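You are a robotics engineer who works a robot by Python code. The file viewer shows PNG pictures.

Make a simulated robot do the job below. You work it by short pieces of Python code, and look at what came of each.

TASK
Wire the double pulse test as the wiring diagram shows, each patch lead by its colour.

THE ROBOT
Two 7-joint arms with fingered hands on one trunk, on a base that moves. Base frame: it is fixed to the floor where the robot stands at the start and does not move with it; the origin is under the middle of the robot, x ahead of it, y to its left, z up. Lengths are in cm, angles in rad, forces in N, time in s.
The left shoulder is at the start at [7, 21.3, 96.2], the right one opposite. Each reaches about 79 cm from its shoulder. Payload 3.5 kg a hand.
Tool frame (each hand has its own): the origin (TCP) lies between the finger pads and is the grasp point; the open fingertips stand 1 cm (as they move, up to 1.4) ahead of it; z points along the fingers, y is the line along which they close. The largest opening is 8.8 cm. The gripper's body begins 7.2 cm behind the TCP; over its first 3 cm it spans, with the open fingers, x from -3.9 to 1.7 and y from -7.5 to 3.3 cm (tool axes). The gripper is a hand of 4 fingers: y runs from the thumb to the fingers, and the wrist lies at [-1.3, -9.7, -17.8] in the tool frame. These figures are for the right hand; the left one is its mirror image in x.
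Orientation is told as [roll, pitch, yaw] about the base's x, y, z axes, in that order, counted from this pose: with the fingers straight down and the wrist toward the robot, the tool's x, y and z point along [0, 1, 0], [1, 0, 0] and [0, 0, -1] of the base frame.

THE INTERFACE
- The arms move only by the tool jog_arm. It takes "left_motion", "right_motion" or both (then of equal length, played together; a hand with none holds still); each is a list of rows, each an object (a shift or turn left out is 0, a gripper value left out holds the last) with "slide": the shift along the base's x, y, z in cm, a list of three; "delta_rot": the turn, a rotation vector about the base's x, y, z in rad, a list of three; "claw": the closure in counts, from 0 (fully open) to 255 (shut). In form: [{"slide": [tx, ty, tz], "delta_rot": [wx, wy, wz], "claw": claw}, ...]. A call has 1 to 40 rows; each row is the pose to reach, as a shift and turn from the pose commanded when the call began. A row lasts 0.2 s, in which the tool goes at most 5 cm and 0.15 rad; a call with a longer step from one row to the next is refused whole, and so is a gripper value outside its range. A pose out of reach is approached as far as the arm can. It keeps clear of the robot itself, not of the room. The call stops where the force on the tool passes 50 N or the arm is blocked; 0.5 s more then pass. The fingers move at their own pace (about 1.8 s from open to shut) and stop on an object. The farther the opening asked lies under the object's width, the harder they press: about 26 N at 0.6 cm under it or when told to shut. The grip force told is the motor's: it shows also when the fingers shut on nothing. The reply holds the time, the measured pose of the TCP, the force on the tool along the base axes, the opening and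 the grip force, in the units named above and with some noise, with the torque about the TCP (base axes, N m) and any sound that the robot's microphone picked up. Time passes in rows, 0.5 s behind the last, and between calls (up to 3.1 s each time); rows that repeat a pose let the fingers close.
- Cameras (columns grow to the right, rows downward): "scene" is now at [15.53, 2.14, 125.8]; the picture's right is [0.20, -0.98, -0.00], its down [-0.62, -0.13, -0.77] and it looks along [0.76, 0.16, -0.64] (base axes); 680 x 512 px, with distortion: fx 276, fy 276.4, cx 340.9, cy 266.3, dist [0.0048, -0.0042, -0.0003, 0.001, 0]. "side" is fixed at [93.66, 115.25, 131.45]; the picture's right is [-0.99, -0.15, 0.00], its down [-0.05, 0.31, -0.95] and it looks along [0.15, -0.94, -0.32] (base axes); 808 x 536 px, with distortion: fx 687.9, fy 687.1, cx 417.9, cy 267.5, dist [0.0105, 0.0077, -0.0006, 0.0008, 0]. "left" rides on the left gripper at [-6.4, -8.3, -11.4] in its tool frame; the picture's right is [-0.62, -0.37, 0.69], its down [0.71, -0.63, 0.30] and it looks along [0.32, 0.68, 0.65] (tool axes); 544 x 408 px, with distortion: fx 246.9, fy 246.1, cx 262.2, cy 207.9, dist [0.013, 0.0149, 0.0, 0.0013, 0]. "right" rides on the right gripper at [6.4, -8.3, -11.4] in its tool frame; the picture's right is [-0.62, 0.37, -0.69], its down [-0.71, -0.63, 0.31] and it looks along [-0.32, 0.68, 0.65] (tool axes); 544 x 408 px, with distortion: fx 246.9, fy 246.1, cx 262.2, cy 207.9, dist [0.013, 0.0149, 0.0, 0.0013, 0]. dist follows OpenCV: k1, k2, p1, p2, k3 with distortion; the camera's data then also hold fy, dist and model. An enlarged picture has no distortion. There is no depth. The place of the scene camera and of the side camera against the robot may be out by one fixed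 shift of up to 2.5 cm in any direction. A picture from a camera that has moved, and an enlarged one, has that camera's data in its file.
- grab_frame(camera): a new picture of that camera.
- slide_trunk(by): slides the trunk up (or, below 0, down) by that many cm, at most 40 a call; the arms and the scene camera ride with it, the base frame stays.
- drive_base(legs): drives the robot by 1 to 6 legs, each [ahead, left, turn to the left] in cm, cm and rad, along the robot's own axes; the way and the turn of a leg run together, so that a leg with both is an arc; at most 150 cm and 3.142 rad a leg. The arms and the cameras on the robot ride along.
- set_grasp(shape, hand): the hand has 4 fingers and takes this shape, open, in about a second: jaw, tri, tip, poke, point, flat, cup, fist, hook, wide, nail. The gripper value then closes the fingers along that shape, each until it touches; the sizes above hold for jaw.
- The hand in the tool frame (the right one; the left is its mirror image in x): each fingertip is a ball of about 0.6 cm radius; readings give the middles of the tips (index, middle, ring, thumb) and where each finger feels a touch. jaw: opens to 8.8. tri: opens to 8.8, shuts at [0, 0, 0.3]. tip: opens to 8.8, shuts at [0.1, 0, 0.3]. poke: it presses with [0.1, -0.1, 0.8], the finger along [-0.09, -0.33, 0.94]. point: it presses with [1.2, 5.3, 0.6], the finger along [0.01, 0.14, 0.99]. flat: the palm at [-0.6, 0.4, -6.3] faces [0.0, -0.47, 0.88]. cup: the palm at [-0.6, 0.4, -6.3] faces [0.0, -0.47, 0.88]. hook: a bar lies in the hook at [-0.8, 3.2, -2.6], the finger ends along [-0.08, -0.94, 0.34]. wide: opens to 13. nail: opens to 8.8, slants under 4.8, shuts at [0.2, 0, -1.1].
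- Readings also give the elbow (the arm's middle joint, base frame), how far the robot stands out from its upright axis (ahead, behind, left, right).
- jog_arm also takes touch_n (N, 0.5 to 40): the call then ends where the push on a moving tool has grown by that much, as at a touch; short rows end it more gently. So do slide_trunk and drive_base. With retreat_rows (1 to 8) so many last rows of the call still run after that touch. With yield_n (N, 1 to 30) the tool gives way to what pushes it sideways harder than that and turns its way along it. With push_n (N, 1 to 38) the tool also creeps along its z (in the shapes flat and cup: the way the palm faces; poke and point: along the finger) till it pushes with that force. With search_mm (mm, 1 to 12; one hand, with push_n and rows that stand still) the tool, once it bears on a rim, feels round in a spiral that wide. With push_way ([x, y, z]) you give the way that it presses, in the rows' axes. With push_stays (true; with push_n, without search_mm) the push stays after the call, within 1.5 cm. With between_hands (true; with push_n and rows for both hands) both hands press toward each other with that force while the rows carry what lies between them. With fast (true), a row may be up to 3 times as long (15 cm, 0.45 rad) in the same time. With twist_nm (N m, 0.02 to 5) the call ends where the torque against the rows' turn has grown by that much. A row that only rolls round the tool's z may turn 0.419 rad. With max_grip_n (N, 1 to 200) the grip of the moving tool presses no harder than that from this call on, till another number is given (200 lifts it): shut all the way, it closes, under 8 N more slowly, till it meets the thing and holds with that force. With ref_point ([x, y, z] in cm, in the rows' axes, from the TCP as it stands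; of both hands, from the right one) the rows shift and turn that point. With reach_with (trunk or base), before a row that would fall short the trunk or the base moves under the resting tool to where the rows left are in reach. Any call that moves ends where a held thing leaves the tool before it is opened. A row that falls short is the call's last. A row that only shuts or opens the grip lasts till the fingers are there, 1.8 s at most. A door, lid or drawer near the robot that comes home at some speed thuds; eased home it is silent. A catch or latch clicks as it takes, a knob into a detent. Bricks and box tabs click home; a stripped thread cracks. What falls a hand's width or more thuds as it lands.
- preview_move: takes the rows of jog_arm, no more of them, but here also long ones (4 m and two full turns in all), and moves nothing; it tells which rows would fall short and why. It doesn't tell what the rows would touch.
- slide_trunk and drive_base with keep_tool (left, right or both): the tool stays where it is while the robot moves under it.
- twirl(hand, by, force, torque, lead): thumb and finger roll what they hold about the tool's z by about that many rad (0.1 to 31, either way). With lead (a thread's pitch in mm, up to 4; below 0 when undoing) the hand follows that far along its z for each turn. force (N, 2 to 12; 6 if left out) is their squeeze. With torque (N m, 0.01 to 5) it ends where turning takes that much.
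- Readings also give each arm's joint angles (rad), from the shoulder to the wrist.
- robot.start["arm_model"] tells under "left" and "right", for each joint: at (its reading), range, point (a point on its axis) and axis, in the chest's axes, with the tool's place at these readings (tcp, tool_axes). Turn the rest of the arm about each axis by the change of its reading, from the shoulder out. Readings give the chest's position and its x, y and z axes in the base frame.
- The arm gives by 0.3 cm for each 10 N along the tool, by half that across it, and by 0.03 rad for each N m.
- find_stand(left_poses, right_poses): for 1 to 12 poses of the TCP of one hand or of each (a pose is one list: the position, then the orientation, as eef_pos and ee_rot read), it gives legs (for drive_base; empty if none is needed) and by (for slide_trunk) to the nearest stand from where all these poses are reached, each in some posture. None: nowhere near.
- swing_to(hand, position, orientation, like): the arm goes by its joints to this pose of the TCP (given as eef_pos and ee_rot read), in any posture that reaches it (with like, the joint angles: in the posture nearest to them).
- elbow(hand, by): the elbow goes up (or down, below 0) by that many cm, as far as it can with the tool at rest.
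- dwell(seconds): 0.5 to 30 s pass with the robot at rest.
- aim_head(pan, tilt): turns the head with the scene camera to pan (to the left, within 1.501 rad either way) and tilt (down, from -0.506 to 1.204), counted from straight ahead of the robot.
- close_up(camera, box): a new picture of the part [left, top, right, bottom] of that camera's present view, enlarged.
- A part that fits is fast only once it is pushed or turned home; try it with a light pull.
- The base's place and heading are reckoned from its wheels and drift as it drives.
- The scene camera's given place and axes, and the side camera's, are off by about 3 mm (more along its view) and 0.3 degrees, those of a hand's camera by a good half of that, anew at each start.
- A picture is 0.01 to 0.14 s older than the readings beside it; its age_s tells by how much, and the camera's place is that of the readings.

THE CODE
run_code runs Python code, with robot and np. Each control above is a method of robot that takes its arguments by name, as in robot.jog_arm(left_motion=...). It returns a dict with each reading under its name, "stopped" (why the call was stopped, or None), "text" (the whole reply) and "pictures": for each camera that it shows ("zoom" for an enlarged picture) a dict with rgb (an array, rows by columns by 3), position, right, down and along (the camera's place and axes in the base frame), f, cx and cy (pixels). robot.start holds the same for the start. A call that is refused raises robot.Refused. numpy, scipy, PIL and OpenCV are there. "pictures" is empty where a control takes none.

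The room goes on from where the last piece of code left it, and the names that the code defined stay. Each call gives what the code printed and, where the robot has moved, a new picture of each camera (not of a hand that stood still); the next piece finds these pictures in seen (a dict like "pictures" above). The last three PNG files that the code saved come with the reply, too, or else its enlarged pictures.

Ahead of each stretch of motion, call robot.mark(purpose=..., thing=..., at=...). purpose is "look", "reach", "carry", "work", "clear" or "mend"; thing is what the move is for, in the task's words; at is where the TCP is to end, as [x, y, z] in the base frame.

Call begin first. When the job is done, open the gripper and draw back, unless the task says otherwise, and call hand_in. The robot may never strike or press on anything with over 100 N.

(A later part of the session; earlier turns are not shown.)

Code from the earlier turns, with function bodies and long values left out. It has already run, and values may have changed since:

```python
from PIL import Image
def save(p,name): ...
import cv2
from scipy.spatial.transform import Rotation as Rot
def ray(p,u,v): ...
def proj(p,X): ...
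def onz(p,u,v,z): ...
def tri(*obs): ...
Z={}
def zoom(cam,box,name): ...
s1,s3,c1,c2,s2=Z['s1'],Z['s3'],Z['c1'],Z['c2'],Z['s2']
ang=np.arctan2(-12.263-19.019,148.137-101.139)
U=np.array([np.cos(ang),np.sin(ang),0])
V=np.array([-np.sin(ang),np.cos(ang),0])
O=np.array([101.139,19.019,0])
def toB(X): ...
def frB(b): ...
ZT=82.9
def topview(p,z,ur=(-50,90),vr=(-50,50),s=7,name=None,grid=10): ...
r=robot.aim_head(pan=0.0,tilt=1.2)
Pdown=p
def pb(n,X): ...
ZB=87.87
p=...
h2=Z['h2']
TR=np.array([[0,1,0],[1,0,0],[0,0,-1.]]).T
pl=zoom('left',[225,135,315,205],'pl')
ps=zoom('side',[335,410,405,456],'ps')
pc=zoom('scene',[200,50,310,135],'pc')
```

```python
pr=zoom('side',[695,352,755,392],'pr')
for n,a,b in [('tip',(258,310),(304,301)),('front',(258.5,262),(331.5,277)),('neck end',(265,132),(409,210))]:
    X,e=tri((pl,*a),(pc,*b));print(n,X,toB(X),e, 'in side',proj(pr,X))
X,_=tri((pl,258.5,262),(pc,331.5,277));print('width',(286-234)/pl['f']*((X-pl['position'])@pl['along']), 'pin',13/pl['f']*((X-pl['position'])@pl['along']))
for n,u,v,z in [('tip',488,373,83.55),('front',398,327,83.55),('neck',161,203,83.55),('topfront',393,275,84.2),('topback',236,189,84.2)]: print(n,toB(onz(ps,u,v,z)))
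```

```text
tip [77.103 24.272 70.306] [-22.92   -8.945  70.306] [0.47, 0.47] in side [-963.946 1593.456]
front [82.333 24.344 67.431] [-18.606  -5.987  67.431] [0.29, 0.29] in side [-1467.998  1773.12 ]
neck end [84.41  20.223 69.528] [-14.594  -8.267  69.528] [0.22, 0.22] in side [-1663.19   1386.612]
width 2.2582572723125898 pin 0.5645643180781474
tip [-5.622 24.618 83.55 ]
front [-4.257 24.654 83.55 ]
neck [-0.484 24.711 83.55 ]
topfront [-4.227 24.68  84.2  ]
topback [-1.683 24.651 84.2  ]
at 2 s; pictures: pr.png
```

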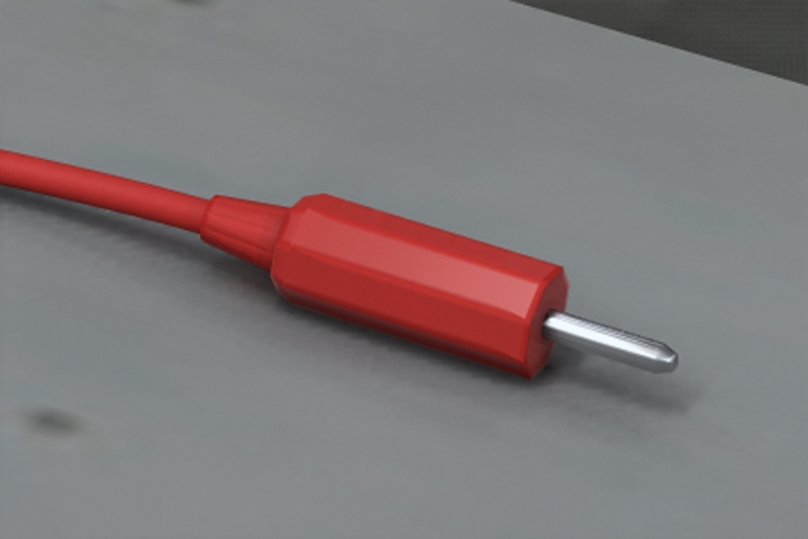

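```python
for n,a,b,c in [('tip',(258,310),(304,301),(672,361)),('front',(258.5,262),(331.5,277),(550,323)),('neck end',(265,132),(409,210),(208,218))]:
    X,e=tri((pl,*a),(pr,*c));X2,e2=tri((pc,*b),(pr,*c));print(n,toB(X),e,toB(X2),e2)
X,_=tri((pl,258.5,262),(pr,550,323));print('width',(286-234)/pl['f']*((X-pl['position'])@pl['along']), 'pin',13/pl['f']*((X-pl['position'])@pl['along']))
print('w side',110/pr['f']*((X-pr['position'])@pr['along']))
AM=robot.start['arm_model']
def rv(v): return Rot.from_rotvec(v).as_matrix()
def rod(a,t):
    K=np.array([[0,-a[2],a[1]],[a[2],0,-a[0]],[-a[1],a[0],0]]);return np.eye(3)+np.sin(t)*K+(1-np.cos(t))*K@K
AMa={h:dict(at=np.array(AM[h]['at']),rng=np.array(AM[h]['range']),pt=np.array(AM[h]['point']),ax=np.array(AM[h]['axis'])/np.linalg.norm(AM[h]['axis'],axis=1)[:,None],tcp=np.array(AM[h]['tcp']),R=np.array(AM[h]['tool_axes']).T) for h in AM}
def fk(h,q):
    m=AMa[h];R=np.eye(3);t=np.zeros(3);pts=[];axs=[]
    for i in range(7):
        pts.append(R@m['pt'][i]+t);axs.append(R@m['ax'][i])
        Ri=rod(m['ax'][i],q[i]-m['at'][i]);t=t+R@(m['pt'][i]-Ri@m['pt'][i]);R=R@Ri
    return R@m['tcp']+t,R@m['R'],np.array(pts),np.array(axs)
def ik(h,p,R,q0,it=60):
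    m=AMa[h];q=np.array(q0,float);lo=m['rng'][:,0]+.02;hi=m['rng'][:,1]-.003
    for k in range(it):
        pp,RR,pts,axs=fk(h,q)
        e=np.r_[(p-pp)/25,Rot.from_matrix(R@RR.T).as_rotvec()]
        if np.linalg.norm(e)<1e-3: return q,True
        J=np.vstack([np.cross(axs,pp-pts).T/25,axs.T])
        for _ in range(3):
            dq=J.T@np.linalg.solve(J@J.T+0.004*np.eye(6),e)
            bad=((q<=lo)&(dq<0))|((q>=hi)&(dq>0))
            if not bad.any():break
            J[:,bad]=0
        n=np.abs(dq).max()
        q=np.clip(q+dq*min(1,.4/max(n,1e-9)),lo,hi)
    return q,False
def rpy2R(e): return Rot.from_euler('xyz',e).as_matrix()@TR
def R2rpy(R): return Rot.from_matrix(R@TR.T).as_euler('xyz')
for h in ['left','right']:
    p_,R_,pts,_=fk(h,r[h+'_joint angles']);C=np.array(r['chest axes']).T
    print(C@p_+r['chest position'],r[h+'_eef_pos'],R2rpy(C@R_))
```

```text
tip [-33.726 -22.223  84.344] [0.18, 0.18] [-33.37  -23.785  83.563] [0.12, 0.12]
front [-32.429 -22.229  84.369] [0.2, 0.2] [-32.065 -23.811  83.559] [0.12, 0.12]
neck end [-28.688 -22.335  84.358] [0.23, 0.23] [-28.289 -23.887  83.53 ] [0.12, 0.12]
width 1.2840860112272818 pin 0.32102150280682046
w side 1.2002774354694004
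[43.547 16.753 95.679] [43.83, 16.75, 95.46] [ 0.001 -0.004 -0.001]
[ 49.721 -20.25  106.712] [50.04, -20.3, 106.6] [-0.  0. -0.]
at 2 s; pictures: none, as the robot has not moved
```

```python
rb=zoom('right',[205,50,295,118],'rb');ly=zoom('left',[170,30,270,105],'ly');sb=zoom('side',[455,275,515,315],'sb')
```

```text
at 2 s; pictures: rb.png, ly.png, sb.png
```

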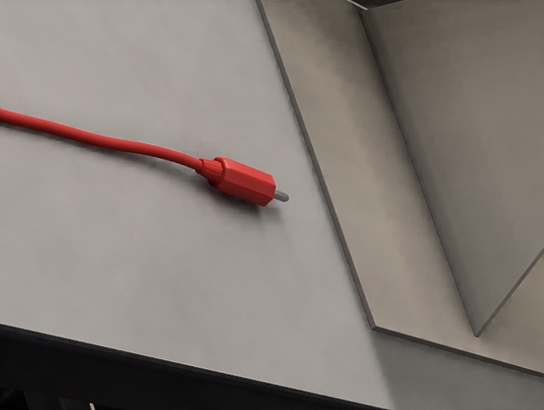

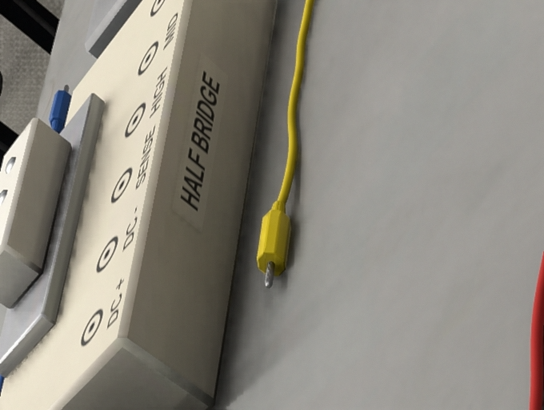

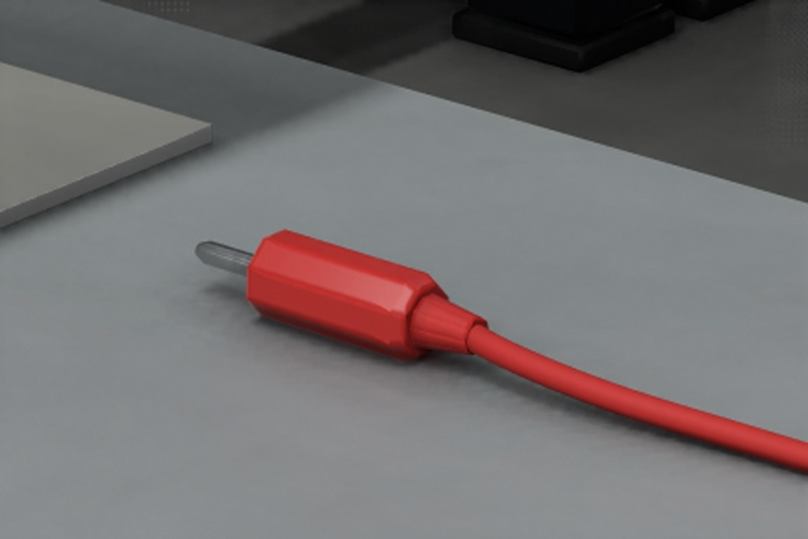

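```python
FX={}
FX['Atip']=tri((pc,304,301),(pr,672,361))[0];FX['Aneck']=tri((pc,409,210),(pr,208,218))[0]
FX['Btip']=tri((sb,200,251),(c2,617,347))[0];FX['Bneck']=tri((sb,478,338),(c2,578,370))[0]
FX['brd']=tri((sb,211,124),(c1,599,289))[0];FX['DC+']=tri((s1,745,289),(c2,198,264))[0];FX['SENSE']=tri((s1,623,245),(c2,282,229))[0]
obs=[('Atip',pl,258,310),('Aneck',pl,265,132),('Btip',rb,286,198),('Bneck',rb,198,165),('brd',rb,375,325),('DC+',ly,91.5,328),('SENSE',ly,121,185)]
A=np.zeros((3,3));b=np.zeros(3)
for n,p,u,v in obs:
    o,d=ray(p,u,v);M=np.eye(3)-np.outer(d,d);A+=M;b+=M@(o-FX[n])
S=np.linalg.solve(A,b);print('shift',S,np.linalg.eigvalsh(A))
for n,p,u,v in obs:
    o,d=ray(p,u,v);M=np.eye(3)-np.outer(d,d);print(n,toB(FX[n]),M@(FX[n]+S-o))
h1=Z['h1'];h3=Z['h3']
print(proj(h1,np.array(r['right_eef_pos'])+(TR@np.array(r['right_fingertips']).T).T-S))
print(proj(h2,np.array(r['right_eef_pos'])+(TR@np.array(r['right_fingertips']).T).T-S))
print(proj(h3,np.array(r['left_eef_pos'])+(TR@np.array(r['left_fingertips']).T).T-S))
```

```text
shift [0.866 1.66  1.011] [0.237 6.804 6.96 ]
Atip [-33.37  -23.785  83.563] [0.101 0.224 0.202]
Aneck [-28.289 -23.887  83.53 ] [0.059 0.231 0.139]
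Btip [ 18.605 -24.42   83.435] [-0.061 -0.113 -0.127]
Bneck [ 13.495 -24.34   83.451] [-0.051 -0.091 -0.106]
brd [ 22.387 -29.46   83.156] [-0.064 -0.142 -0.108]
DC+ [-0.   -0.   87.88] [ 0.013 -0.09  -0.003]
SENSE [ 9.254  0.073 87.901] [ 0.002 -0.019  0.003]
[[245.404 317.515]
 [392.267 298.053]
 [451.553 284.879]
 [366.512 463.349]]
[[357.608 450.505]
 [495.955 354.276]
 [495.3   330.293]
 [607.623 454.585]]
[[469.493 314.32 ]
 [442.981 311.122]
 [416.008 301.557]
 [384.463 469.749]]
at 2 s; pictures: none, as the robot has not moved
```

```python
O0=O.copy();ang0=ang;U0=U.copy();V0=V.copy()
def setframe(o,a):
    global O,ang,U,V,RB
    O=np.array(o,float);ang=a;U=np.array([np.cos(a),np.sin(a),0]);V=np.array([-np.sin(a),np.cos(a),0]);RB=np.stack([U,V,[0,0,1.]],1)
setframe(O0+[S[0],S[1],0],ang0)
ZT=83.88;ZB=88.88
def camB(p,kind):
    "camera expressed in the bench frame"
    q=dict(p)
    if kind=='side':
        R0=np.stack([U0,V0,[0,0,1.]],1);q['position']=R0.T@(p['position']-O0)+[0,0,S[2]]
    else:
        R0=RB;q['position']=RB.T@(p['position']+(S if kind=='scene' else 0)-O)
    for k in ['right','down','along']: q[k]=R0.T@p[k]
    return q
SOCK={'PLUS':-17.9,'MINUS':-10.75,'DC+':0,'DC-':4.63,'SENSE':9.26,'HIGH':13.85,'MID':18.48,'GATE':23.15,'START':33.3,'END':39.25,'OUT':50.0,'SYNC':56.4}
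EZ=np.array([0,0,1.])
def nrm(v): v=np.array(v,float);return v/np.linalg.norm(v)
def gripR(h,mode,a,d,n):
    d=nrm(d);n=nrm(n);a=np.radians(a)
    z=np.sin(a)*d-np.cos(a)*n;x=(np.cos(a)*d+np.sin(a)*n)*(1 if mode=='P' else -1)*(1 if h=='right' else -1)
    return np.stack([x,np.cross(z,x),z],1)
def hd(deg): return np.array([np.cos(np.radians(deg)),np.sin(np.radians(deg)),0])
def seg(a,b,r,n): return [list(np.array(a)+(np.array(b)-np.array(a))*t)+[r] for t in np.linspace(0,1,n)]
HS={'idx':seg((.2,2.0,-1.0),(.4,2.4,-2.8),.75,3)+seg((.4,2.4,-2.8),(.7,1.6,-6),.85,4),
 'mid':seg((-.9,2.7,-2.6),(-.85,.6,-2.4),.78,3)+seg((-.85,.6,-2.4),(-.8,-.3,-3.9),.65,2)+seg((-.9,2.7,-2.6),(-1,2,-6.3),.85,3),
 'ring':seg((-2.6,2.5,-3.2),(-2.3,.3,-3.1),.78,3)+seg((-2.3,.3,-3.1),(-2.1,-.56,-4.7),.65,2)+seg((-2.6,2.5,-3.2),(-2.8,1.8,-6.5),.9,3),
 'palm':seg((.2,1,-7),(.2,-4.5,-10),1.6,4)+seg((-2.3,1,-7),(-2.3,-4.5,-10),1.6,4),
 'thumb':seg((0,-4.3,-7.3),(0,-4.2,-5),1.35,2)+seg((0,-4.1,-3.8),(0,-2.9,-1.3),.9,3),
 'flange':[[-1.3,-5.8,-12.6,3.5]],'wrist':[[-1.3,-9.7,-17.8,3.9]],'cam':[[6.7,-9,-12.1,1.7]]+seg((6,-9,-12.5),(1.5,-7.5,-14),.9,3)}
HN=[k for k in HS for _ in HS[k]];HA=np.array([s for k in HS for s in HS[k]])
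def hand_sph(h,p,R):
    c=HA[:,:3]*([1,1,1] if h=='right' else [-1,1,1]);return p+c@R.T,HA[:,3]
def dbox(P,lo,hi):
    q=np.maximum(np.array(lo)-P,P-np.array(hi));return np.linalg.norm(np.maximum(q,0),axis=1)+np.minimum(q.max(1),0)
def dcyl(P,u,v,r,z1):
    a=np.hypot(P[:,0]-u,P[:,1]-v)-r;b=P[:,2]-z1;return np.hypot(np.maximum(a,0),np.maximum(b,0))+np.minimum(np.maximum(a,b),0)
def dboard(P):
    o=np.array([22.1,-10.4,ZT]);t=nrm([0,-14.7,26.6]);n=np.cross([1,0,0],t);Q=(P-o)@np.stack([[1,0,0],t,n],1)
    return np.minimum(dbox(Q,[0,0,-.3],[42.5,30.5,.3]),dbox(P,[22.3,-29.5,ZT],[64.6,-11,ZT+.3]))
plugged=[]
def scene_d(P,plugs=None):
    D={'table':dbox(P,[-150,-33.3,ZT-4],[290,32.2,ZT]),'capbox':dbox(P,[-22.2,-3.2,ZT],[-7.3,10.1,ZB]),'hb':dbox(P,[-3.2,-3.2,ZT],[26,10.1,ZB]),'coilbox':dbox(P,[29.4,-3.2,ZT],[42.6,10.1,ZB]),'pg':dbox(P,[46.3,-3.2,ZT],[59.8,10.1,ZB]),
     'caps':np.min([dcyl(P,u,7.05,2.1,93.5) for u in(-19.4,-14.6,-9.7)],0),'module':np.minimum(dbox(P,[6.9,5.2,ZB],[16.4,8.4,91.9]),dbox(P,[3.5,4.3,ZB],[19.8,9.3,89.6])),'coil':dcyl(P,36.3,6.8,2.3,93.1),'board':dboard(P)}
    for s in (plugged if plugs is None else plugs): D['plug'+s]=dcyl(P,SOCK[s],0,.65,ZB+3.8);D['stub'+s]=dcyl(P,SOCK[s],0,.3,ZB+6.5)
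    return D
def clear(h,p,R,plugs=None,arm=None,k=3):
    c,r_=hand_sph(h,p,R);names=list(HN)
    if arm is not None:
        e=np.array(seg(arm[5],arm[4],4.2,3)+seg(arm[4],arm[3],4.6,6)+seg(arm[3],arm[1],5.2,6));c=np.vstack([c,e[:,:3]]);r_=np.r_[r_,e[:,3]];names+=['fore']*9+['upper']*6
    out=[]
    for n,d in scene_d(c,plugs).items():
        i=np.argmin(d-r_);out.append((round(float((d-r_)[i]),1),names[i],n))
    return sorted(out)[:k]
def chestT(st):
    u,v,hdg,z=st;return np.array([u,v,z])+0.5*hd(hdg),rv([0,0,np.radians(hdg)])
def ikB(h,st,p,R,q0):
    t,C=chestT(st);q,ok=ik(h,C.T@(p-t),C.T@R,q0);pts=fk(h,q)[2]@C.T+t;return q,ok,pts
def interp(p0,R0,p1,R1,n):
    w=Rot.from_matrix(R1@R0.T).as_rotvec();return [(p0+(p1-p0)*t,rv(w*t)@R0) for t in np.linspace(0,1,n+1)[1:]]
def trace(h,st,keys,q0,plugs=None,n=8,verbose=True):
    q=np.array(q0);allok=True
    t,C=chestT(st);p,R=fk(h,q)[:2];p=C@p+t;R=C@R
    for (p1,R1) in keys:
        oks=[]
        for pp,RR in interp(p,R,np.array(p1,float),R1,n):
            q,ok,pts=ikB(h,st,pp,RR,q);oks.append(ok)
        p,R=np.array(p1,float),R1;allok&=all(oks)
        if verbose: print(h,p,'ok' if all(oks) else oks,q.round(2),'elbow',pts[3].round(0),clear(h,p,R,plugs,pts))
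    return q,allok
for zt in [106,116]:
    st=(-8,-67,90,zt);print(st)
    trace('left',st,[((-30.9,-23.8,ZT+.8),gripR('left','N',45,hd(180),EZ)),((-17.9,0,ZB+1.4),gripR('left','N',45,-EZ,hd(180)))],r['left_joint angles'])
    trace('right',st,[((16,-24.4,ZT+.8),gripR('right','N',45,hd(0),EZ)),((0,0,ZB+1.4),gripR('right','N',45,-EZ,hd(0)))],r['right_joint angles'])
```

```text
(-8, -67, 90, 106)
left [-30.9  -23.8   84.68] ok [ 2.33 -0.23  0.55  2.28  1.19  0.2   0.33] elbow [-21. -37. 124.] [(0.6, 'idx', 'table'), (18.3, 'palm', 'capbox'), (26.8, 'palm', 'caps')]
left [-17.9    0.    90.28] ok [ 1.93  0.54  0.81  1.31  0.07 -0.24 -0.17] elbow [-43. -34. 114.] [(0.9, 'ring', 'capbox'), (1.5, 'mid', 'caps'), (5.9, 'ring', 'table')]
right [ 16.   -24.4   84.68] ok [ 2.34 -0.23  0.52  2.32  1.16  0.23  0.35] elbow [  5. -38. 124.] [(0.6, 'idx', 'table'), (6.5, 'thumb', 'board'), (17.6, 'mid', 'hb')]
right [ 0.    0.   90.28] ok [ 1.93  0.5   0.8   1.31  0.07 -0.21 -0.14] elbow [ 26. -34. 114.] [(-3.6, 'fore', 'board'), (0.9, 'ring', 'hb'), (1.2, 'ring', 'module')]
(-8, -67, 90, 116)
left [-30.9  -23.8   84.68] ok [ 1.95 -0.34  0.39  2.08  1.22  0.34  0.47] elbow [-18. -33. 124.] [(0.6, 'idx', 'table'), (18.3, 'palm', 'capbox'), (26.8, 'palm', 'caps')]
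left [-17.9    0.    90.28] ok [ 1.73  0.46  0.69  1.19 -0.16 -0.18 -0.16] elbow [-41. -32. 118.] [(0.9, 'ring', 'capbox'), (1.5, 'mid', 'caps'), (5.9, 'ring', 'table')]
right [ 16.   -24.4   84.68] ok [ 1.95 -0.34  0.37  2.12  1.21  0.37  0.5 ] elbow [  3. -33. 124.] [(0.6, 'idx', 'table'), (6.5, 'thumb', 'board'), (17.6, 'mid', 'hb')]
right [ 0.    0.   90.28] ok [ 1.73  0.42  0.69  1.19 -0.15 -0.14 -0.14] elbow [ 24. -32. 118.] [(-1.9, 'fore', 'board'), (0.9, 'ring', 'hb'), (1.2, 'ring', 'module')]
at 2 s; pictures: none, as the robot has not moved
```

```python
LAST={}
def upd(r):
    LAST.update({k:v for k,v in r.items() if k not in('pictures','text')});return r
def stand():
    x,y,a=LAST['robot x, y, heading'];b=toB([x,y,0]);return (b[0],b[1],np.degrees(a-ang),LAST['chest position'][2])
def leg_to(u,v,hdeg,frm=None):
    s=stand() if frm is None else frm;th=np.radians(hdeg-s[2]);d=rv([0,0,-np.radians(s[2])])@np.array([u-s[0],v-s[1],0])
    k=1 if abs(th)<1e-6 else (th/2)/np.sin(th/2);t=rv([0,0,-th/2])@d*k
    return [round(float(t[0]),2),round(float(t[1]),2),round(float(th),4)]
upd(r)
st=(-11,-67,90,116)
trace('left',st,[((-30.9,-23.8,ZT+.8),gripR('left','N',45,hd(180),EZ)),((-17.9,0,ZB+1.4),gripR('left','N',45,-EZ,hd(195)))],r['left_joint angles'])
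for l in (-25,-40):trace('right',st,[((16,-24.4,ZT+.8),gripR('right','N',45,hd(0),EZ)),((0,0,ZB+1.4),gripR('right','N',45,-EZ,hd(l)))],r['right_joint angles'])
print(stand(),leg_to(-11,-67,90))
robot.mark(purpose='reach',thing='red patch lead',at=list(frB([16,-24.4,ZT+.8])))
r=upd(robot.slide_trunk(by=20));print(r['stopped'])
r=upd(robot.drive_base(legs=[leg_to(-11,-67,90)]));print(r['text']);print(stand())
```

```text
left [-30.9  -23.8   84.68] ok [ 1.95 -0.38  0.47  2.03  1.27  0.27  0.46] elbow [-20. -34. 124.] [(0.6, 'idx', 'table'), (18.3, 'palm', 'capbox'), (26.8, 'palm', 'caps')]
left [-17.9    0.    90.28] ok [1.79 0.39 0.69 1.38 0.   0.21 0.05] elbow [-42. -32. 120.] [(1.0, 'ring', 'capbox'), (2.3, 'idx', 'caps'), (5.9, 'ring', 'table')]
right [ 16.   -24.4   84.68] ok [ 1.94 -0.25  0.32  2.15  1.22  0.47  0.48] elbow [  2. -32. 124.] [(0.6, 'idx', 'table'), (6.5, 'thumb', 'board'), (17.6, 'mid', 'hb')]
right [ 0.    0.   90.28] ok [1.85 0.42 0.62 1.48 0.06 0.36 0.2 ] elbow [ 21. -33. 122.] [(0.9, 'ring', 'hb'), (2.6, 'mid', 'module'), (2.7, 'fore', 'board')]
right [ 16.   -24.4   84.68] ok [ 1.94 -0.25  0.32  2.15  1.22  0.47  0.48] elbow [  2. -32. 124.] [(0.6, 'idx', 'table'), (6.5, 'thumb', 'board'), (17.6, 'mid', 'hb')]
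right [ 0.    0.   90.28] ok [1.89 0.29 0.63 1.53 0.35 0.56 0.59] elbow [ 17. -32. 123.] [(0.9, 'ring', 'hb'), (3.2, 'idx', 'module'), (5.7, 'thumb', 'capbox')]
(np.float64(-73.49642763881879), np.float64(-74.28883305529133), np.float64(33.76243836476228), 96.13) [37.37, -53.82, 0.9815]
None
time_s: 9.3
left_eef_pos: [66.64, 16.71, 115.57]
left_ee_rot: [0.003, -0.001, 0.986]
left_wrist_force: [-0.3, 0.9, -0.2]
left_wrist_torque: [-0.02, 0.04, 0.0]
left_gripper_width: 8.74
left_grip_force: 0.0
left_shape: jaw
left_fingertips: [[-0.54, 4.86, 0.23], [0.86, 4.94, 0.35], [2.24, 4.99, 0.01], [0.06, -5.05, 0.07]]
left_joint angles: [2.969, 0.531, 0.749, 2.157, 0.915, -0.328, -0.105]
left_elbow: [35.15, 1.35, 141.63]
right_eef_pos: [100.98, 1.57, 126.54]
right_ee_rot: [0.0, 0.003, 0.99]
right_wrist_force: [0.7, -0.2, 0.3]
right_wrist_torque: [-0.01, -0.01, -0.03]
right_gripper_width: 8.62
right_grip_force: 0.0
right_shape: tip
right_fingertips: [[0.09, 4.84, 0.19], [-0.8, -0.33, -3.88], [-2.06, -0.56, -4.69], [0.07, -5.07, 0.06]]
right_joint angles: [2.964, 0.374, 0.609, 1.597, 0.918, -0.668, -0.463]
right_elbow: [89.67, -33.84, 143.15]
trunk travel left (down, up): [-72.2, 11.8]
robot x, y, heading: [56.42, -29.04, 0.992]
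stands out: [55.7, 26.5, 41.8, 38.0]
chest position: [56.7, -28.84, 115.85]
chest axes: [[0.5493, 0.8356, -0.0028], [-0.8356, 0.5493, 0.0006], [0.002, 0.0021, 1.0]]
head pan, tilt: [0.002, 1.201]
cut short: leg 1
(np.float64(-10.399179128858568), np.float64(-66.6471820247664), np.float64(90.4852600827138), 115.85)
at 9 s; pictures: scene, right, left, side
```

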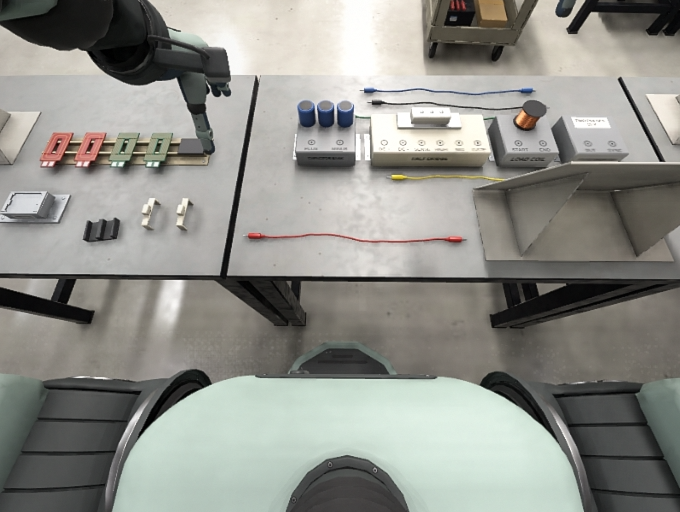

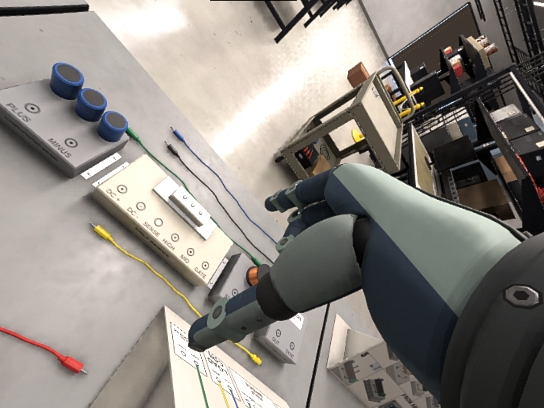

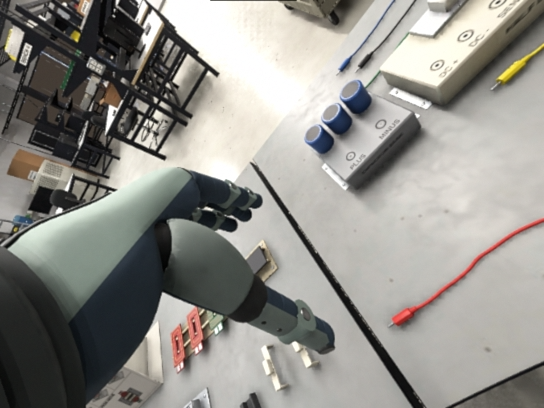

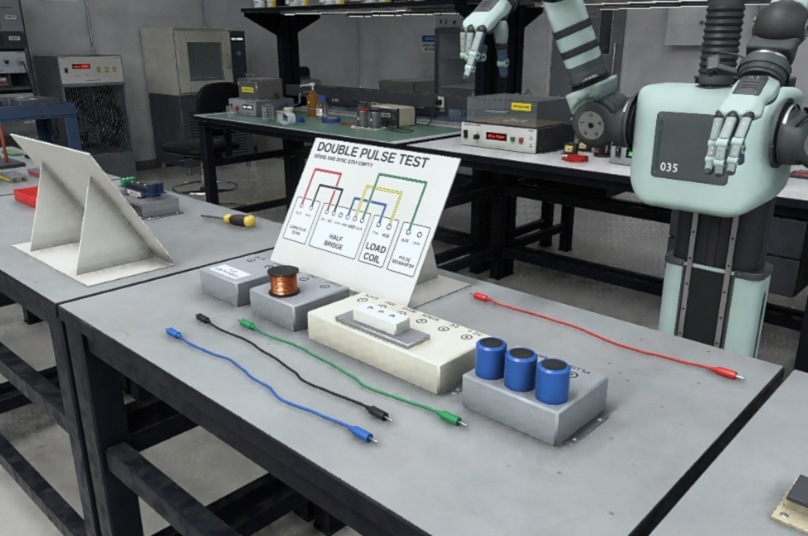

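```python
print(r['stopped'])
from scipy.optimize import least_squares,minimize
from scipy import ndimage as ndi
SZ={'scene':(680,512),'side':(808,536),'left':(544,408),'right':(544,408)}
FULL={}
def full(cam):
    FULL[cam]=robot.grab_frame(camera=cam)['pictures'][cam];return FULL[cam]
def zoomB(cam,X,k=6,name=None,fresh=True):
    "enlarged picture round bench point X; camera returned in the bench frame"
    f=full(cam) if fresh else FULL[cam];u,v=proj(camB(f,cam),X);W,H=SZ[cam];w,h=W/k,H/k
    l=int(np.clip(u-w/2,0,W-w));t=int(np.clip(v-h/2,0,H-h))
    p=robot.close_up(camera=cam,box=[l,t,int(l+w),int(t+h)])['pictures']['zoom'];q=camB(p,cam);q['raw']=p;q['cam']=cam
    if name: save(q,name+'.png');Z[name]=q
    return q
def rect(p,c,z,half=2.5,s=40):
    a=np.arange(-half,half,1/s)+.5/s;uu,vv=np.meshgrid(c[0]+a,c[1]-a);X=np.stack([uu.ravel(),vv.ravel(),np.full(uu.size,z)],1)
    q=proj(p,X).astype(np.float32);return cv2.remap(p['rgb'],q[:,0].reshape(uu.shape),q[:,1].reshape(uu.shape),cv2.INTER_CUBIC)
def ring(p,c,z=None,half=2.6,s=40,r0=.66,r1=.9):
    z=ZB if z is None else z
    im=rect(p,c,z,half,s);g=im.astype(np.float32).mean(2);n=int(1.15*s);y,x=np.mgrid[-n:n+1,-n:n+1]/s;rr=np.hypot(x,y)
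    T=(1-.8*((rr>r0)&(rr<r1))-.8*(rr<.2)).astype(np.float32);T=cv2.GaussianBlur(T,(0,0),1.5)
    m=cv2.matchTemplate(g,T,cv2.TM_CCOEFF_NORMED);j,i=np.unravel_index(m.argmax(),m.shape)
    def sub(a,b,c): return 0.5*(a-c)/(a-2*b+c)
    di=sub(*m[j,i-1:i+2]) if 0<i<m.shape[1]-1 else 0;dj=sub(*m[j-1:j+2,i]) if 0<j<m.shape[0]-1 else 0
    X=np.array([c[0]-half+(i+di+n+.5)/s,c[1]+half-(j+dj+n+.5)/s,z]);im=im.copy();cv2.circle(im,(i+n,j+n),int(r1*s),(255,0,0),1)
    return X,float(m.max()),im
res={};ims=[]
for cam,names in [('left',['PLUS','MINUS','DC+','DC-']),('right',['PLUS','MINUS','DC+','DC-','SENSE','HIGH','MID','GATE']),('scene',list(SOCK))]:
    full(cam)
    for n in names:
        q=zoomB(cam,[SOCK[n],0,ZB],fresh=False);X,sc,im=ring(q,[SOCK[n],0]);res[cam,n]=(q,X);ims.append(im);print(cam,n,X,round(sc,2))
Image.fromarray(np.vstack([np.hstack(ims[i:i+6]) for i in range(0,24,6)])).save('rings.png')
```

```text
None
left PLUS [-18.838  -0.124  88.88 ] 0.94
left MINUS [-11.807  -0.125  88.88 ] 0.9
left DC+ [-0.781 -0.127 88.88 ] 0.95
left DC- [ 3.843 -0.13  88.88 ] 0.95
right PLUS [-18.799   0.083  88.88 ] 0.93
right MINUS [-11.773   0.098  88.88 ] 0.93
right DC+ [-0.741  0.136 88.88 ] 0.96
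right DC- [ 3.879  0.149 88.88 ] 0.95
right SENSE [ 8.508  0.161 88.88 ] 0.91
right HIGH [13.137  0.171 88.88 ] 0.96
right MID [17.765  0.187 88.88 ] 0.95
right GATE [22.407  0.195 88.88 ] 0.94
scene PLUS [-18.325   0.685  88.88 ] 0.94
scene MINUS [-11.274   0.68   88.88 ] 0.96
scene DC+ [-0.206  0.679 88.88 ] 0.95
scene DC- [ 4.429  0.674 88.88 ] 0.96
scene SENSE [ 9.057  0.662 88.88 ] 0.96
scene HIGH [13.707  0.668 88.88 ] 0.96
scene MID [18.332  0.652 88.88 ] 0.95
scene GATE [22.974  0.648 88.88 ] 0.95
scene START [33.056  0.642 88.88 ] 0.96
scene END [39.128  0.645 88.88 ] 0.96
scene OUT [50.235  0.626 88.88 ] 0.97
scene SYNC [56.309  0.633 88.88 ] 0.97
at 9 s; pictures: rings.png
```

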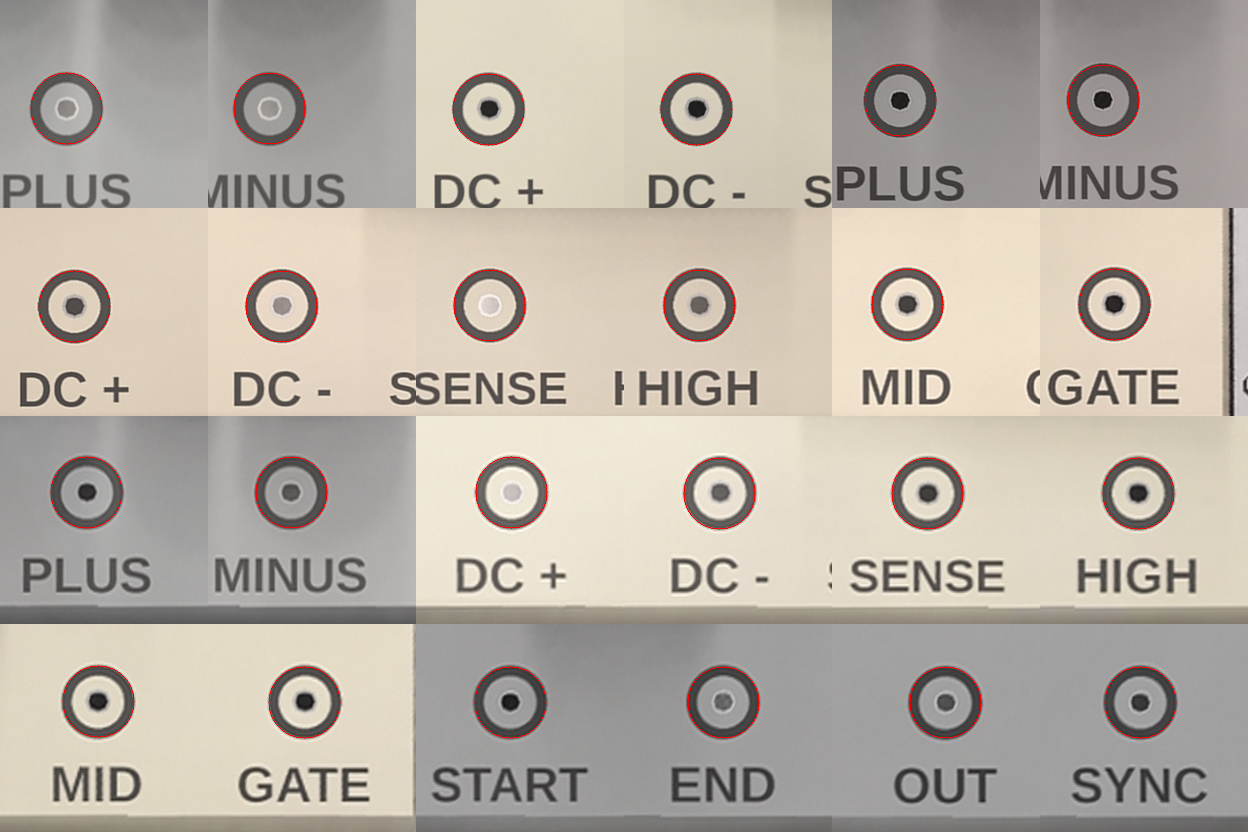

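```python
SOCK={'PLUS':-18.06,'MINUS':-11.03,'DC+':0,'DC-':4.623,'SENSE':9.25,'HIGH':13.88,'MID':18.51,'GATE':23.14,'START':33.21,'END':39.28,'OUT':50.37,'SYNC':56.43}
setframe(frB([-0.76,0.0,0]),ang+0.001)
SC=np.array([-0.55,-0.68,0])   # scene camera's extra offset in bench axes
_camB=camB
def camB(p,kind):
    q=_camB(p,kind)
    if kind=='scene': q['position']=q['position']+SC
    return q
PR=0.62
def plug_rings(c,d):
    "c: middle of the body; rings along the axis"
    d=nrm(d);e1=nrm(np.cross(d,EZ if abs(d[2])<.9 else [1,0,0]));e2=np.cross(d,e1);t=np.linspace(0,2*np.pi,24,endpoint=False)
    cir=np.outer(np.cos(t),e1)+np.outer(np.sin(t),e2)
    return [[c+d*s+cir*r_ for s,r_ in part] for part in ([(1.4,.65),(-1.25,.65),(-1.4,.55)],[(-1.4,.42),(-2.38,.27)],[(1.4,.16),(2.55,.16),(2.72,.07)])]
def hulls(p,c,d): return [cv2.convexHull(proj(p,np.vstack(part)).astype(np.float32))[:,0] for part in plug_rings(c,d)]
def overlay(p,c,d,im=None,col=(0,255,255)):
    im=p['rgb'].copy() if im is None else im
    for h_ in hulls(p,c,d): cv2.polylines(im,[np.round(h_*16).astype(np.int32)],True,col,1,cv2.LINE_AA,4)
    return im
def cmask(rgb,col):
    f=rgb.astype(np.float32)+4;R_,G_,B_=f[...,0],f[...,1],f[...,2];s=f.sum(2)
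    if col=='red': m=(R_-np.maximum(G_,B_))/s>.13
    if col=='yellow': m=((np.minimum(R_,G_)-B_)/s>.16)&(np.abs(R_-G_)/s<.12)
    if col=='green': m=(G_-np.maximum(R_,B_))/s>.09
    if col=='blue': m=((B_-R_)/s>.2)&(B_>60)
    if col=='black': m=(f.max(2)<75)&((f.max(2)-f.min(2))<14)
    return m.astype(np.float32)
def render(p,c,d):
    im=np.zeros(p['rgb'].shape[:2],np.uint8)
    for h_ in hulls(p,c,d)[:2]: cv2.fillConvexPoly(im,np.round(h_*16).astype(np.int32),255,cv2.LINE_AA,4)
    return im.astype(np.float32)/255
def fit_flat(p,col,c0,yaw0,z=None,search=1.5):
    z=ZT+PR if z is None else z;m=cmask(p['rgb'],col);W=1-2*m
    def cost(x): return float((render(p,np.array([x[0],x[1],z]),hd(x[2]*20))*W).sum())
    g=np.arange(-search,search+.01,.5);x0=min(([c0[0]+a,c0[1]+b,yaw0/20] for a in g for b in g),key=cost)
    for st_ in(.3,.08):
        x0=minimize(cost,x0,method='Nelder-Mead',options=dict(initial_simplex=np.vstack([x0,x0+st_*np.eye(3)]),xatol=.003,fatol=1)).x
    c=np.array([x0[0],x0[1],z]);return c,x0[2]*20,-cost(x0)/render(p,c,hd(x0[2]*20)).sum()
def crop(p,im,X,half=2.9*1.4,size=400):
    u,v=proj(p,X);k=half*p['f']/((np.array(X)-p['position'])@p['along']);M=np.array([[size/2/k,0,size/2-u*size/2/k],[0,size/2/k,size/2-v*size/2/k]])
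    return cv2.warpAffine(im,M,(size,size),flags=cv2.INTER_CUBIC)
def locate(items,name='fit'):
    ims=[];out=[]
    for cam,col,c0,y0,*k in items:
        q=zoomB(cam,[c0[0],c0[1],ZT+PR],k=k[0] if k else 6);c,y,sc=fit_flat(q,col,c0,y0);print(cam,col,c,round(y,1),round(sc,2));out.append((c,y,q));ims.append(crop(q,overlay(q,c,hd(y)),c))
    while len(ims)%3 and len(ims)>3: ims.append(ims[0]*0)
    Image.fromarray(np.vstack([np.hstack(ims[i:i+3]) for i in range(0,len(ims),3)])).save(name+'.png');return out
o=locate([('left','red',(-30.7,-23.8),180),('scene','red',(-30.7,-23.8),180),('side','red',(-30.7,-23.8),180),('right','red',(16,-24.4),0),('scene','red',(16,-24.4),0),('side','red',(16,-24.4),0)])
```

```text
left red [-30.588 -24.022  84.5  ] 179.1 0.93
scene red [-30.712 -23.922  84.5  ] 179.5 0.92
side red [-30.677 -23.84   84.5  ] 179.2 0.9
right red [ 15.829 -24.266  84.5  ] -0.1 0.87
scene red [ 15.755 -24.562  84.5  ] -1.0 0.94
side red [ 15.759 -24.303  84.5  ] -2.3 0.91
at 9 s; pictures: fit.png
```

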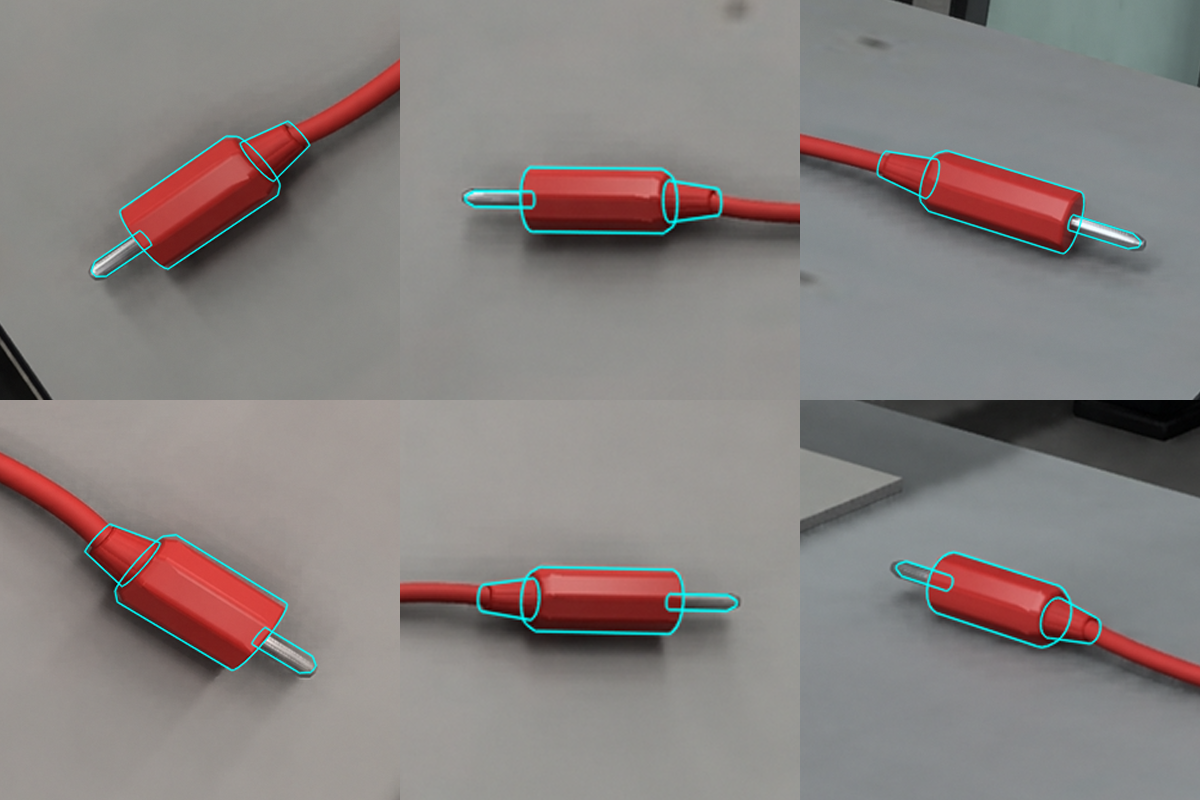

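```python
PR=0.6
def plug_rings(c,d):
    d=nrm(d);e1=nrm(np.cross(d,EZ if abs(d[2])<.9 else [1,0,0]));e2=np.cross(d,e1);t=np.linspace(0,2*np.pi,24,endpoint=False)
    cir=np.outer(np.cos(t),e1)+np.outer(np.sin(t),e2)
    return [[c+d*s+cir*r_ for s,r_ in part] for part in ([(1.4,.625),(-1.22,.625),(-1.4,.5)],[(-1.4,.4),(-2.3,.27)],[(1.4,.16),(2.62,.16),(2.8,.07)])]
def pose(h): return toB(LAST[h+'_eef_pos']),RB.T@rpy2R(LAST[h+'_ee_rot'])
def dense(h,keys,sm=0.12,start=None):
    p0,R0=pose(h) if start is None else start
    ps=[p0]+[np.array(k[0],float) for k in keys];Rs=[R0]+[k[1] for k in keys]
    L=[max(np.linalg.norm(ps[i+1]-ps[i])/4.5,Rot.from_matrix(Rs[i+1]@Rs[i].T).magnitude()/.135,1e-3) for i in range(len(keys))]
    T=np.r_[0,np.cumsum(L)];t=np.linspace(0,T[-1],401)
    qs=[Rot.from_matrix(R).as_quat() for R in Rs]
    from scipy.spatial.transform import Slerp
    Q=Slerp(T,Rot.from_quat(qs))(np.clip(t,0,T[-1])).as_quat()
    for i in range(1,len(Q)):
        if Q[i]@Q[i-1]<0:Q[i]*=-1
    D=np.hstack([np.stack([np.interp(t,T,np.array(ps)[:,k]) for k in range(3)],1),Q])
    if len(keys)>1:
        w=max(1,int(400*min(sm,min(L[0],L[-1])/T[-1]*.9)));Dp=np.vstack([2*D[0]-D[w:0:-1],D,2*D[-1]-D[-2:-w-2:-1]])
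        ker=np.hanning(2*w+1);ker/=ker.sum();D=np.stack([np.convolve(Dp[:,k],ker,'valid') for k in range(7)],1)
    return D,T[-1],(p0,R0)
def timing(n):
    v=np.minimum(1,np.minimum((np.arange(n)+1)/2.5,(n-np.arange(n))/3.));return np.cumsum(v)/v.sum(),v.sum()
def plan(moves,claw={},n=None,nmin=2):
    Ds={h:dense(h,k) for h,k in moves.items()};need=max(d[1] for d in Ds.values())
    if n is None:
        n=nmin
        while timing(n)[1]<need:n+=1
    s=timing(n)[0];out={};poses={}
    for h,(D,_,(p0,R0)) in Ds.items():
        rows=[];poses[h]=[]
        for i,si in enumerate(s):
            x=np.array([np.interp(si*400,np.arange(401),D[:,k]) for k in range(7)]);R=Rot.from_quat(x[3:]).as_matrix();poses[h].append((x[:3],R))
            row={'slide':[round(float(a),3) for a in RB@(x[:3]-p0)],'delta_rot':[round(float(a),4) for a in RB@Rot.from_matrix(R@R0.T).as_rotvec()]}
            if h in claw:
                c=claw[h];c=c if isinstance(c,tuple) else (c,0)
                if i>=c[1]: row['claw']=int(c[0])
            rows.append(row)
        out[h+'_motion']=rows
    return out,poses
def check(poses,plugs=None,arm=True):
    for h in poses:
        q=np.array(LAST[h+'_joint angles']);worst=[];oks=[]
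        for i,(p_,R_) in enumerate(poses[h]):
            q,ok,pts=ikB(h,stand(),p_,R_,q);oks.append(int(ok));worst+=[c+(i,) for c in clear(h,p_,R_,plugs,pts if arm else None,k=20)]
        seen_=set();w=[]
        for c in sorted(worst):
            if c[2] not in seen_: seen_.add(c[2]);w.append(c)
        print(h,len(oks),'rows; ik','ok' if all(oks) else oks,w[:4],'q',q.round(2),'elbow',pts[3].round(0))
def show(r,hs=('left','right')):
    print('stopped:',r['stopped'],'t',r['time_s'])
    for h in hs:
        print(h,pose(h)[0],'F',RB.T@np.array(r[h+'_wrist_force']),'w',r[h+'_gripper_width'],'g',r[h+'_grip_force'],'tips',r[h+'_fingertips'][0],r[h+'_fingertips'][3],'elbow',toB(r[h+'_elbow']).round(0),'q',r[h+'_joint angles'])
    std=('time_s','left_eef','left_ee_rot','left_wrist','left_grip','left_shape','left_fingertips','left_joint','left_elbow','right_eef','right_ee_rot','right_wrist','right_grip','right_shape','right_fingertips','right_joint','right_elbow','trunk travel','robot x','stands out','chest','head pan')
    for l in r['text'].split('\n'):
        if not l.startswith(std): print('  >',l)
def jog(rows,**kw):
    r=upd(robot.jog_arm(**rows,**kw));show(r,[k[:-7] for k in rows]);return r
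RL=gripR('left','N',45,hd(179.3),EZ);RR=gripR('right','N',45,hd(-0.8),EZ)
cA=np.array([-30.62,-23.95,ZT+PR]);cB=np.array([15.8,-24.35,ZT+PR])
rows,ps_=plan({'left':[(cA+[0,0,3],RL)],'right':[(cB+[0,0,3],RR)]},claw={'left':175,'right':175})
check(ps_);print(robot.preview_move(**rows)['text'])
```

```text
left 11 rows; ik ok [(3.4, 'idx', 'table', 10), (18.5, 'idx', 'capbox', 9), (26.7, 'idx', 'caps', 7), (28.4, 'palm', 'hb', 10)] q [ 2.07 -0.38  0.48  2.14  1.22  0.26  0.47] elbow [-19. -35. 127.]
right 11 rows; ik ok [(3.4, 'idx', 'table', 10), (6.3, 'ring', 'board', 7), (17.5, 'mid', 'hb', 8), (22.6, 'ring', 'coilbox', 9)] q [ 2.05 -0.27  0.39  2.22  1.21  0.37  0.49] elbow [  2. -33. 127.]
every row is in reach
left fingertips at the last pose, as now bent (base frame): [[65.4, 21.9, 87.1], [64.6, 22.6, 88.0], [63.9, 23.0, 89.2], [59.6, 13.9, 87.5]]
right fingertips at the last pose, as now bent (base frame): [[103.6, -4.1, 87.4], [98.9, -7.0, 90.9], [99.0, -7.5, 92.4], [98.1, -12.2, 87.5]]
at 9 s; pictures: scene, side
```

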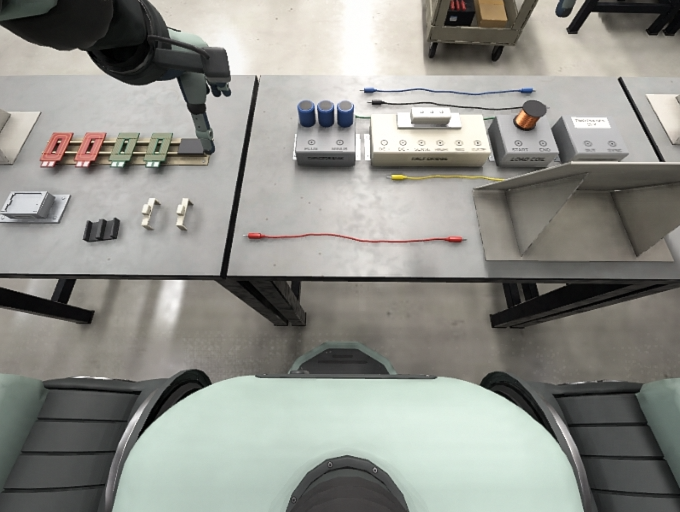

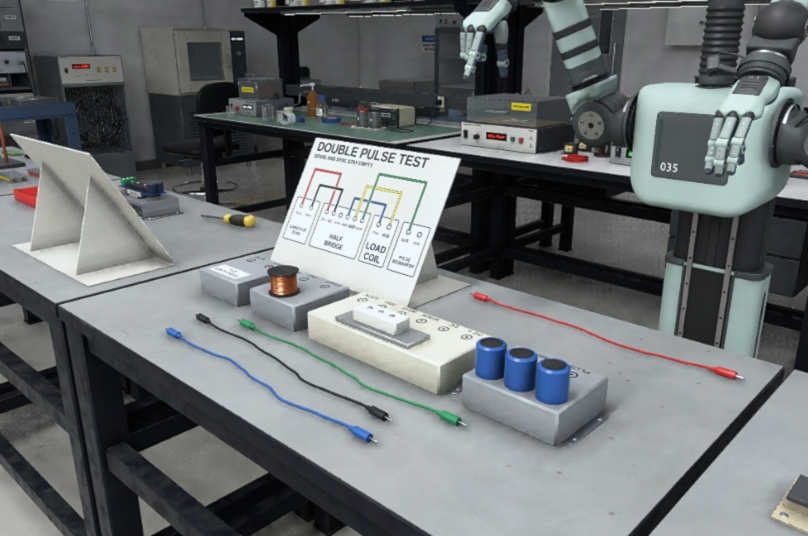

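```python
robot.mark(purpose='reach',thing='both plugs of the red patch lead',at=list(frB(cB+[0,0,3])))
r=upd(robot.set_grasp(shape='tip',hand='left'))
rows,ps_=plan({'left':[(cA+[0,0,3],RL)],'right':[(cB+[0,0,3],RR)]},claw={'left':175,'right':175},n=13)
r=jog(rows)
o=locate([('left','red',cA,180,3),('right','red',cB,0,3),('scene','red',cA,180)])
for h,R_ in(('left',RL),('right',RR)):print(h,Rot.from_matrix(R_@pose(h)[1].T).as_rotvec(),LAST[h+'_fingertips'])
```

```text
stopped: None t 13.9
left [-30.638 -23.842  87.51 ] F [-0.084 -0.416 -1.   ] w 2.85 g 0.1 tips [-0.05, 1.92, 0.32] [0.01, -2.03, 0.27] elbow [-21. -34. 126.] q [2.03, -0.307, 0.532, 2.138, 1.323, 0.3, 0.461]
right [ 15.781 -24.416  87.37 ] F [ 0.473  0.914 -0.2  ] w 2.72 g 0.0 tips [0.02, 2.06, 0.31] [0.02, -2.05, 0.21] elbow [  3. -33. 127.] q [2.039, -0.255, 0.408, 2.215, 1.248, 0.377, 0.496]
  > left joints allow a turn about the tool's z of: [2.793, -0.175]
  > right joints allow a turn about the tool's z of: [0.349, -2.967]
left red [-30.71  -23.708  84.48 ] 180.3 0.96
right red [ 15.935 -24.153  84.48 ] -1.1 0.98
scene red [-31.7   -23.542  84.48 ] 135.8 -0.76
left [-0.005  0.002  0.003] [[-0.05, 1.92, 0.32], [0.71, -0.33, -3.96], [2.1, -0.59, -4.64], [0.01, -2.03, 0.27]]
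right [0.001 0.001 0.004] [[0.02, 2.06, 0.31], [-0.79, -0.28, -3.99], [-2.06, -0.56, -4.69], [0.02, -2.05, 0.21]]
at 14 s; pictures: scene, right, left, side, fit.png
```

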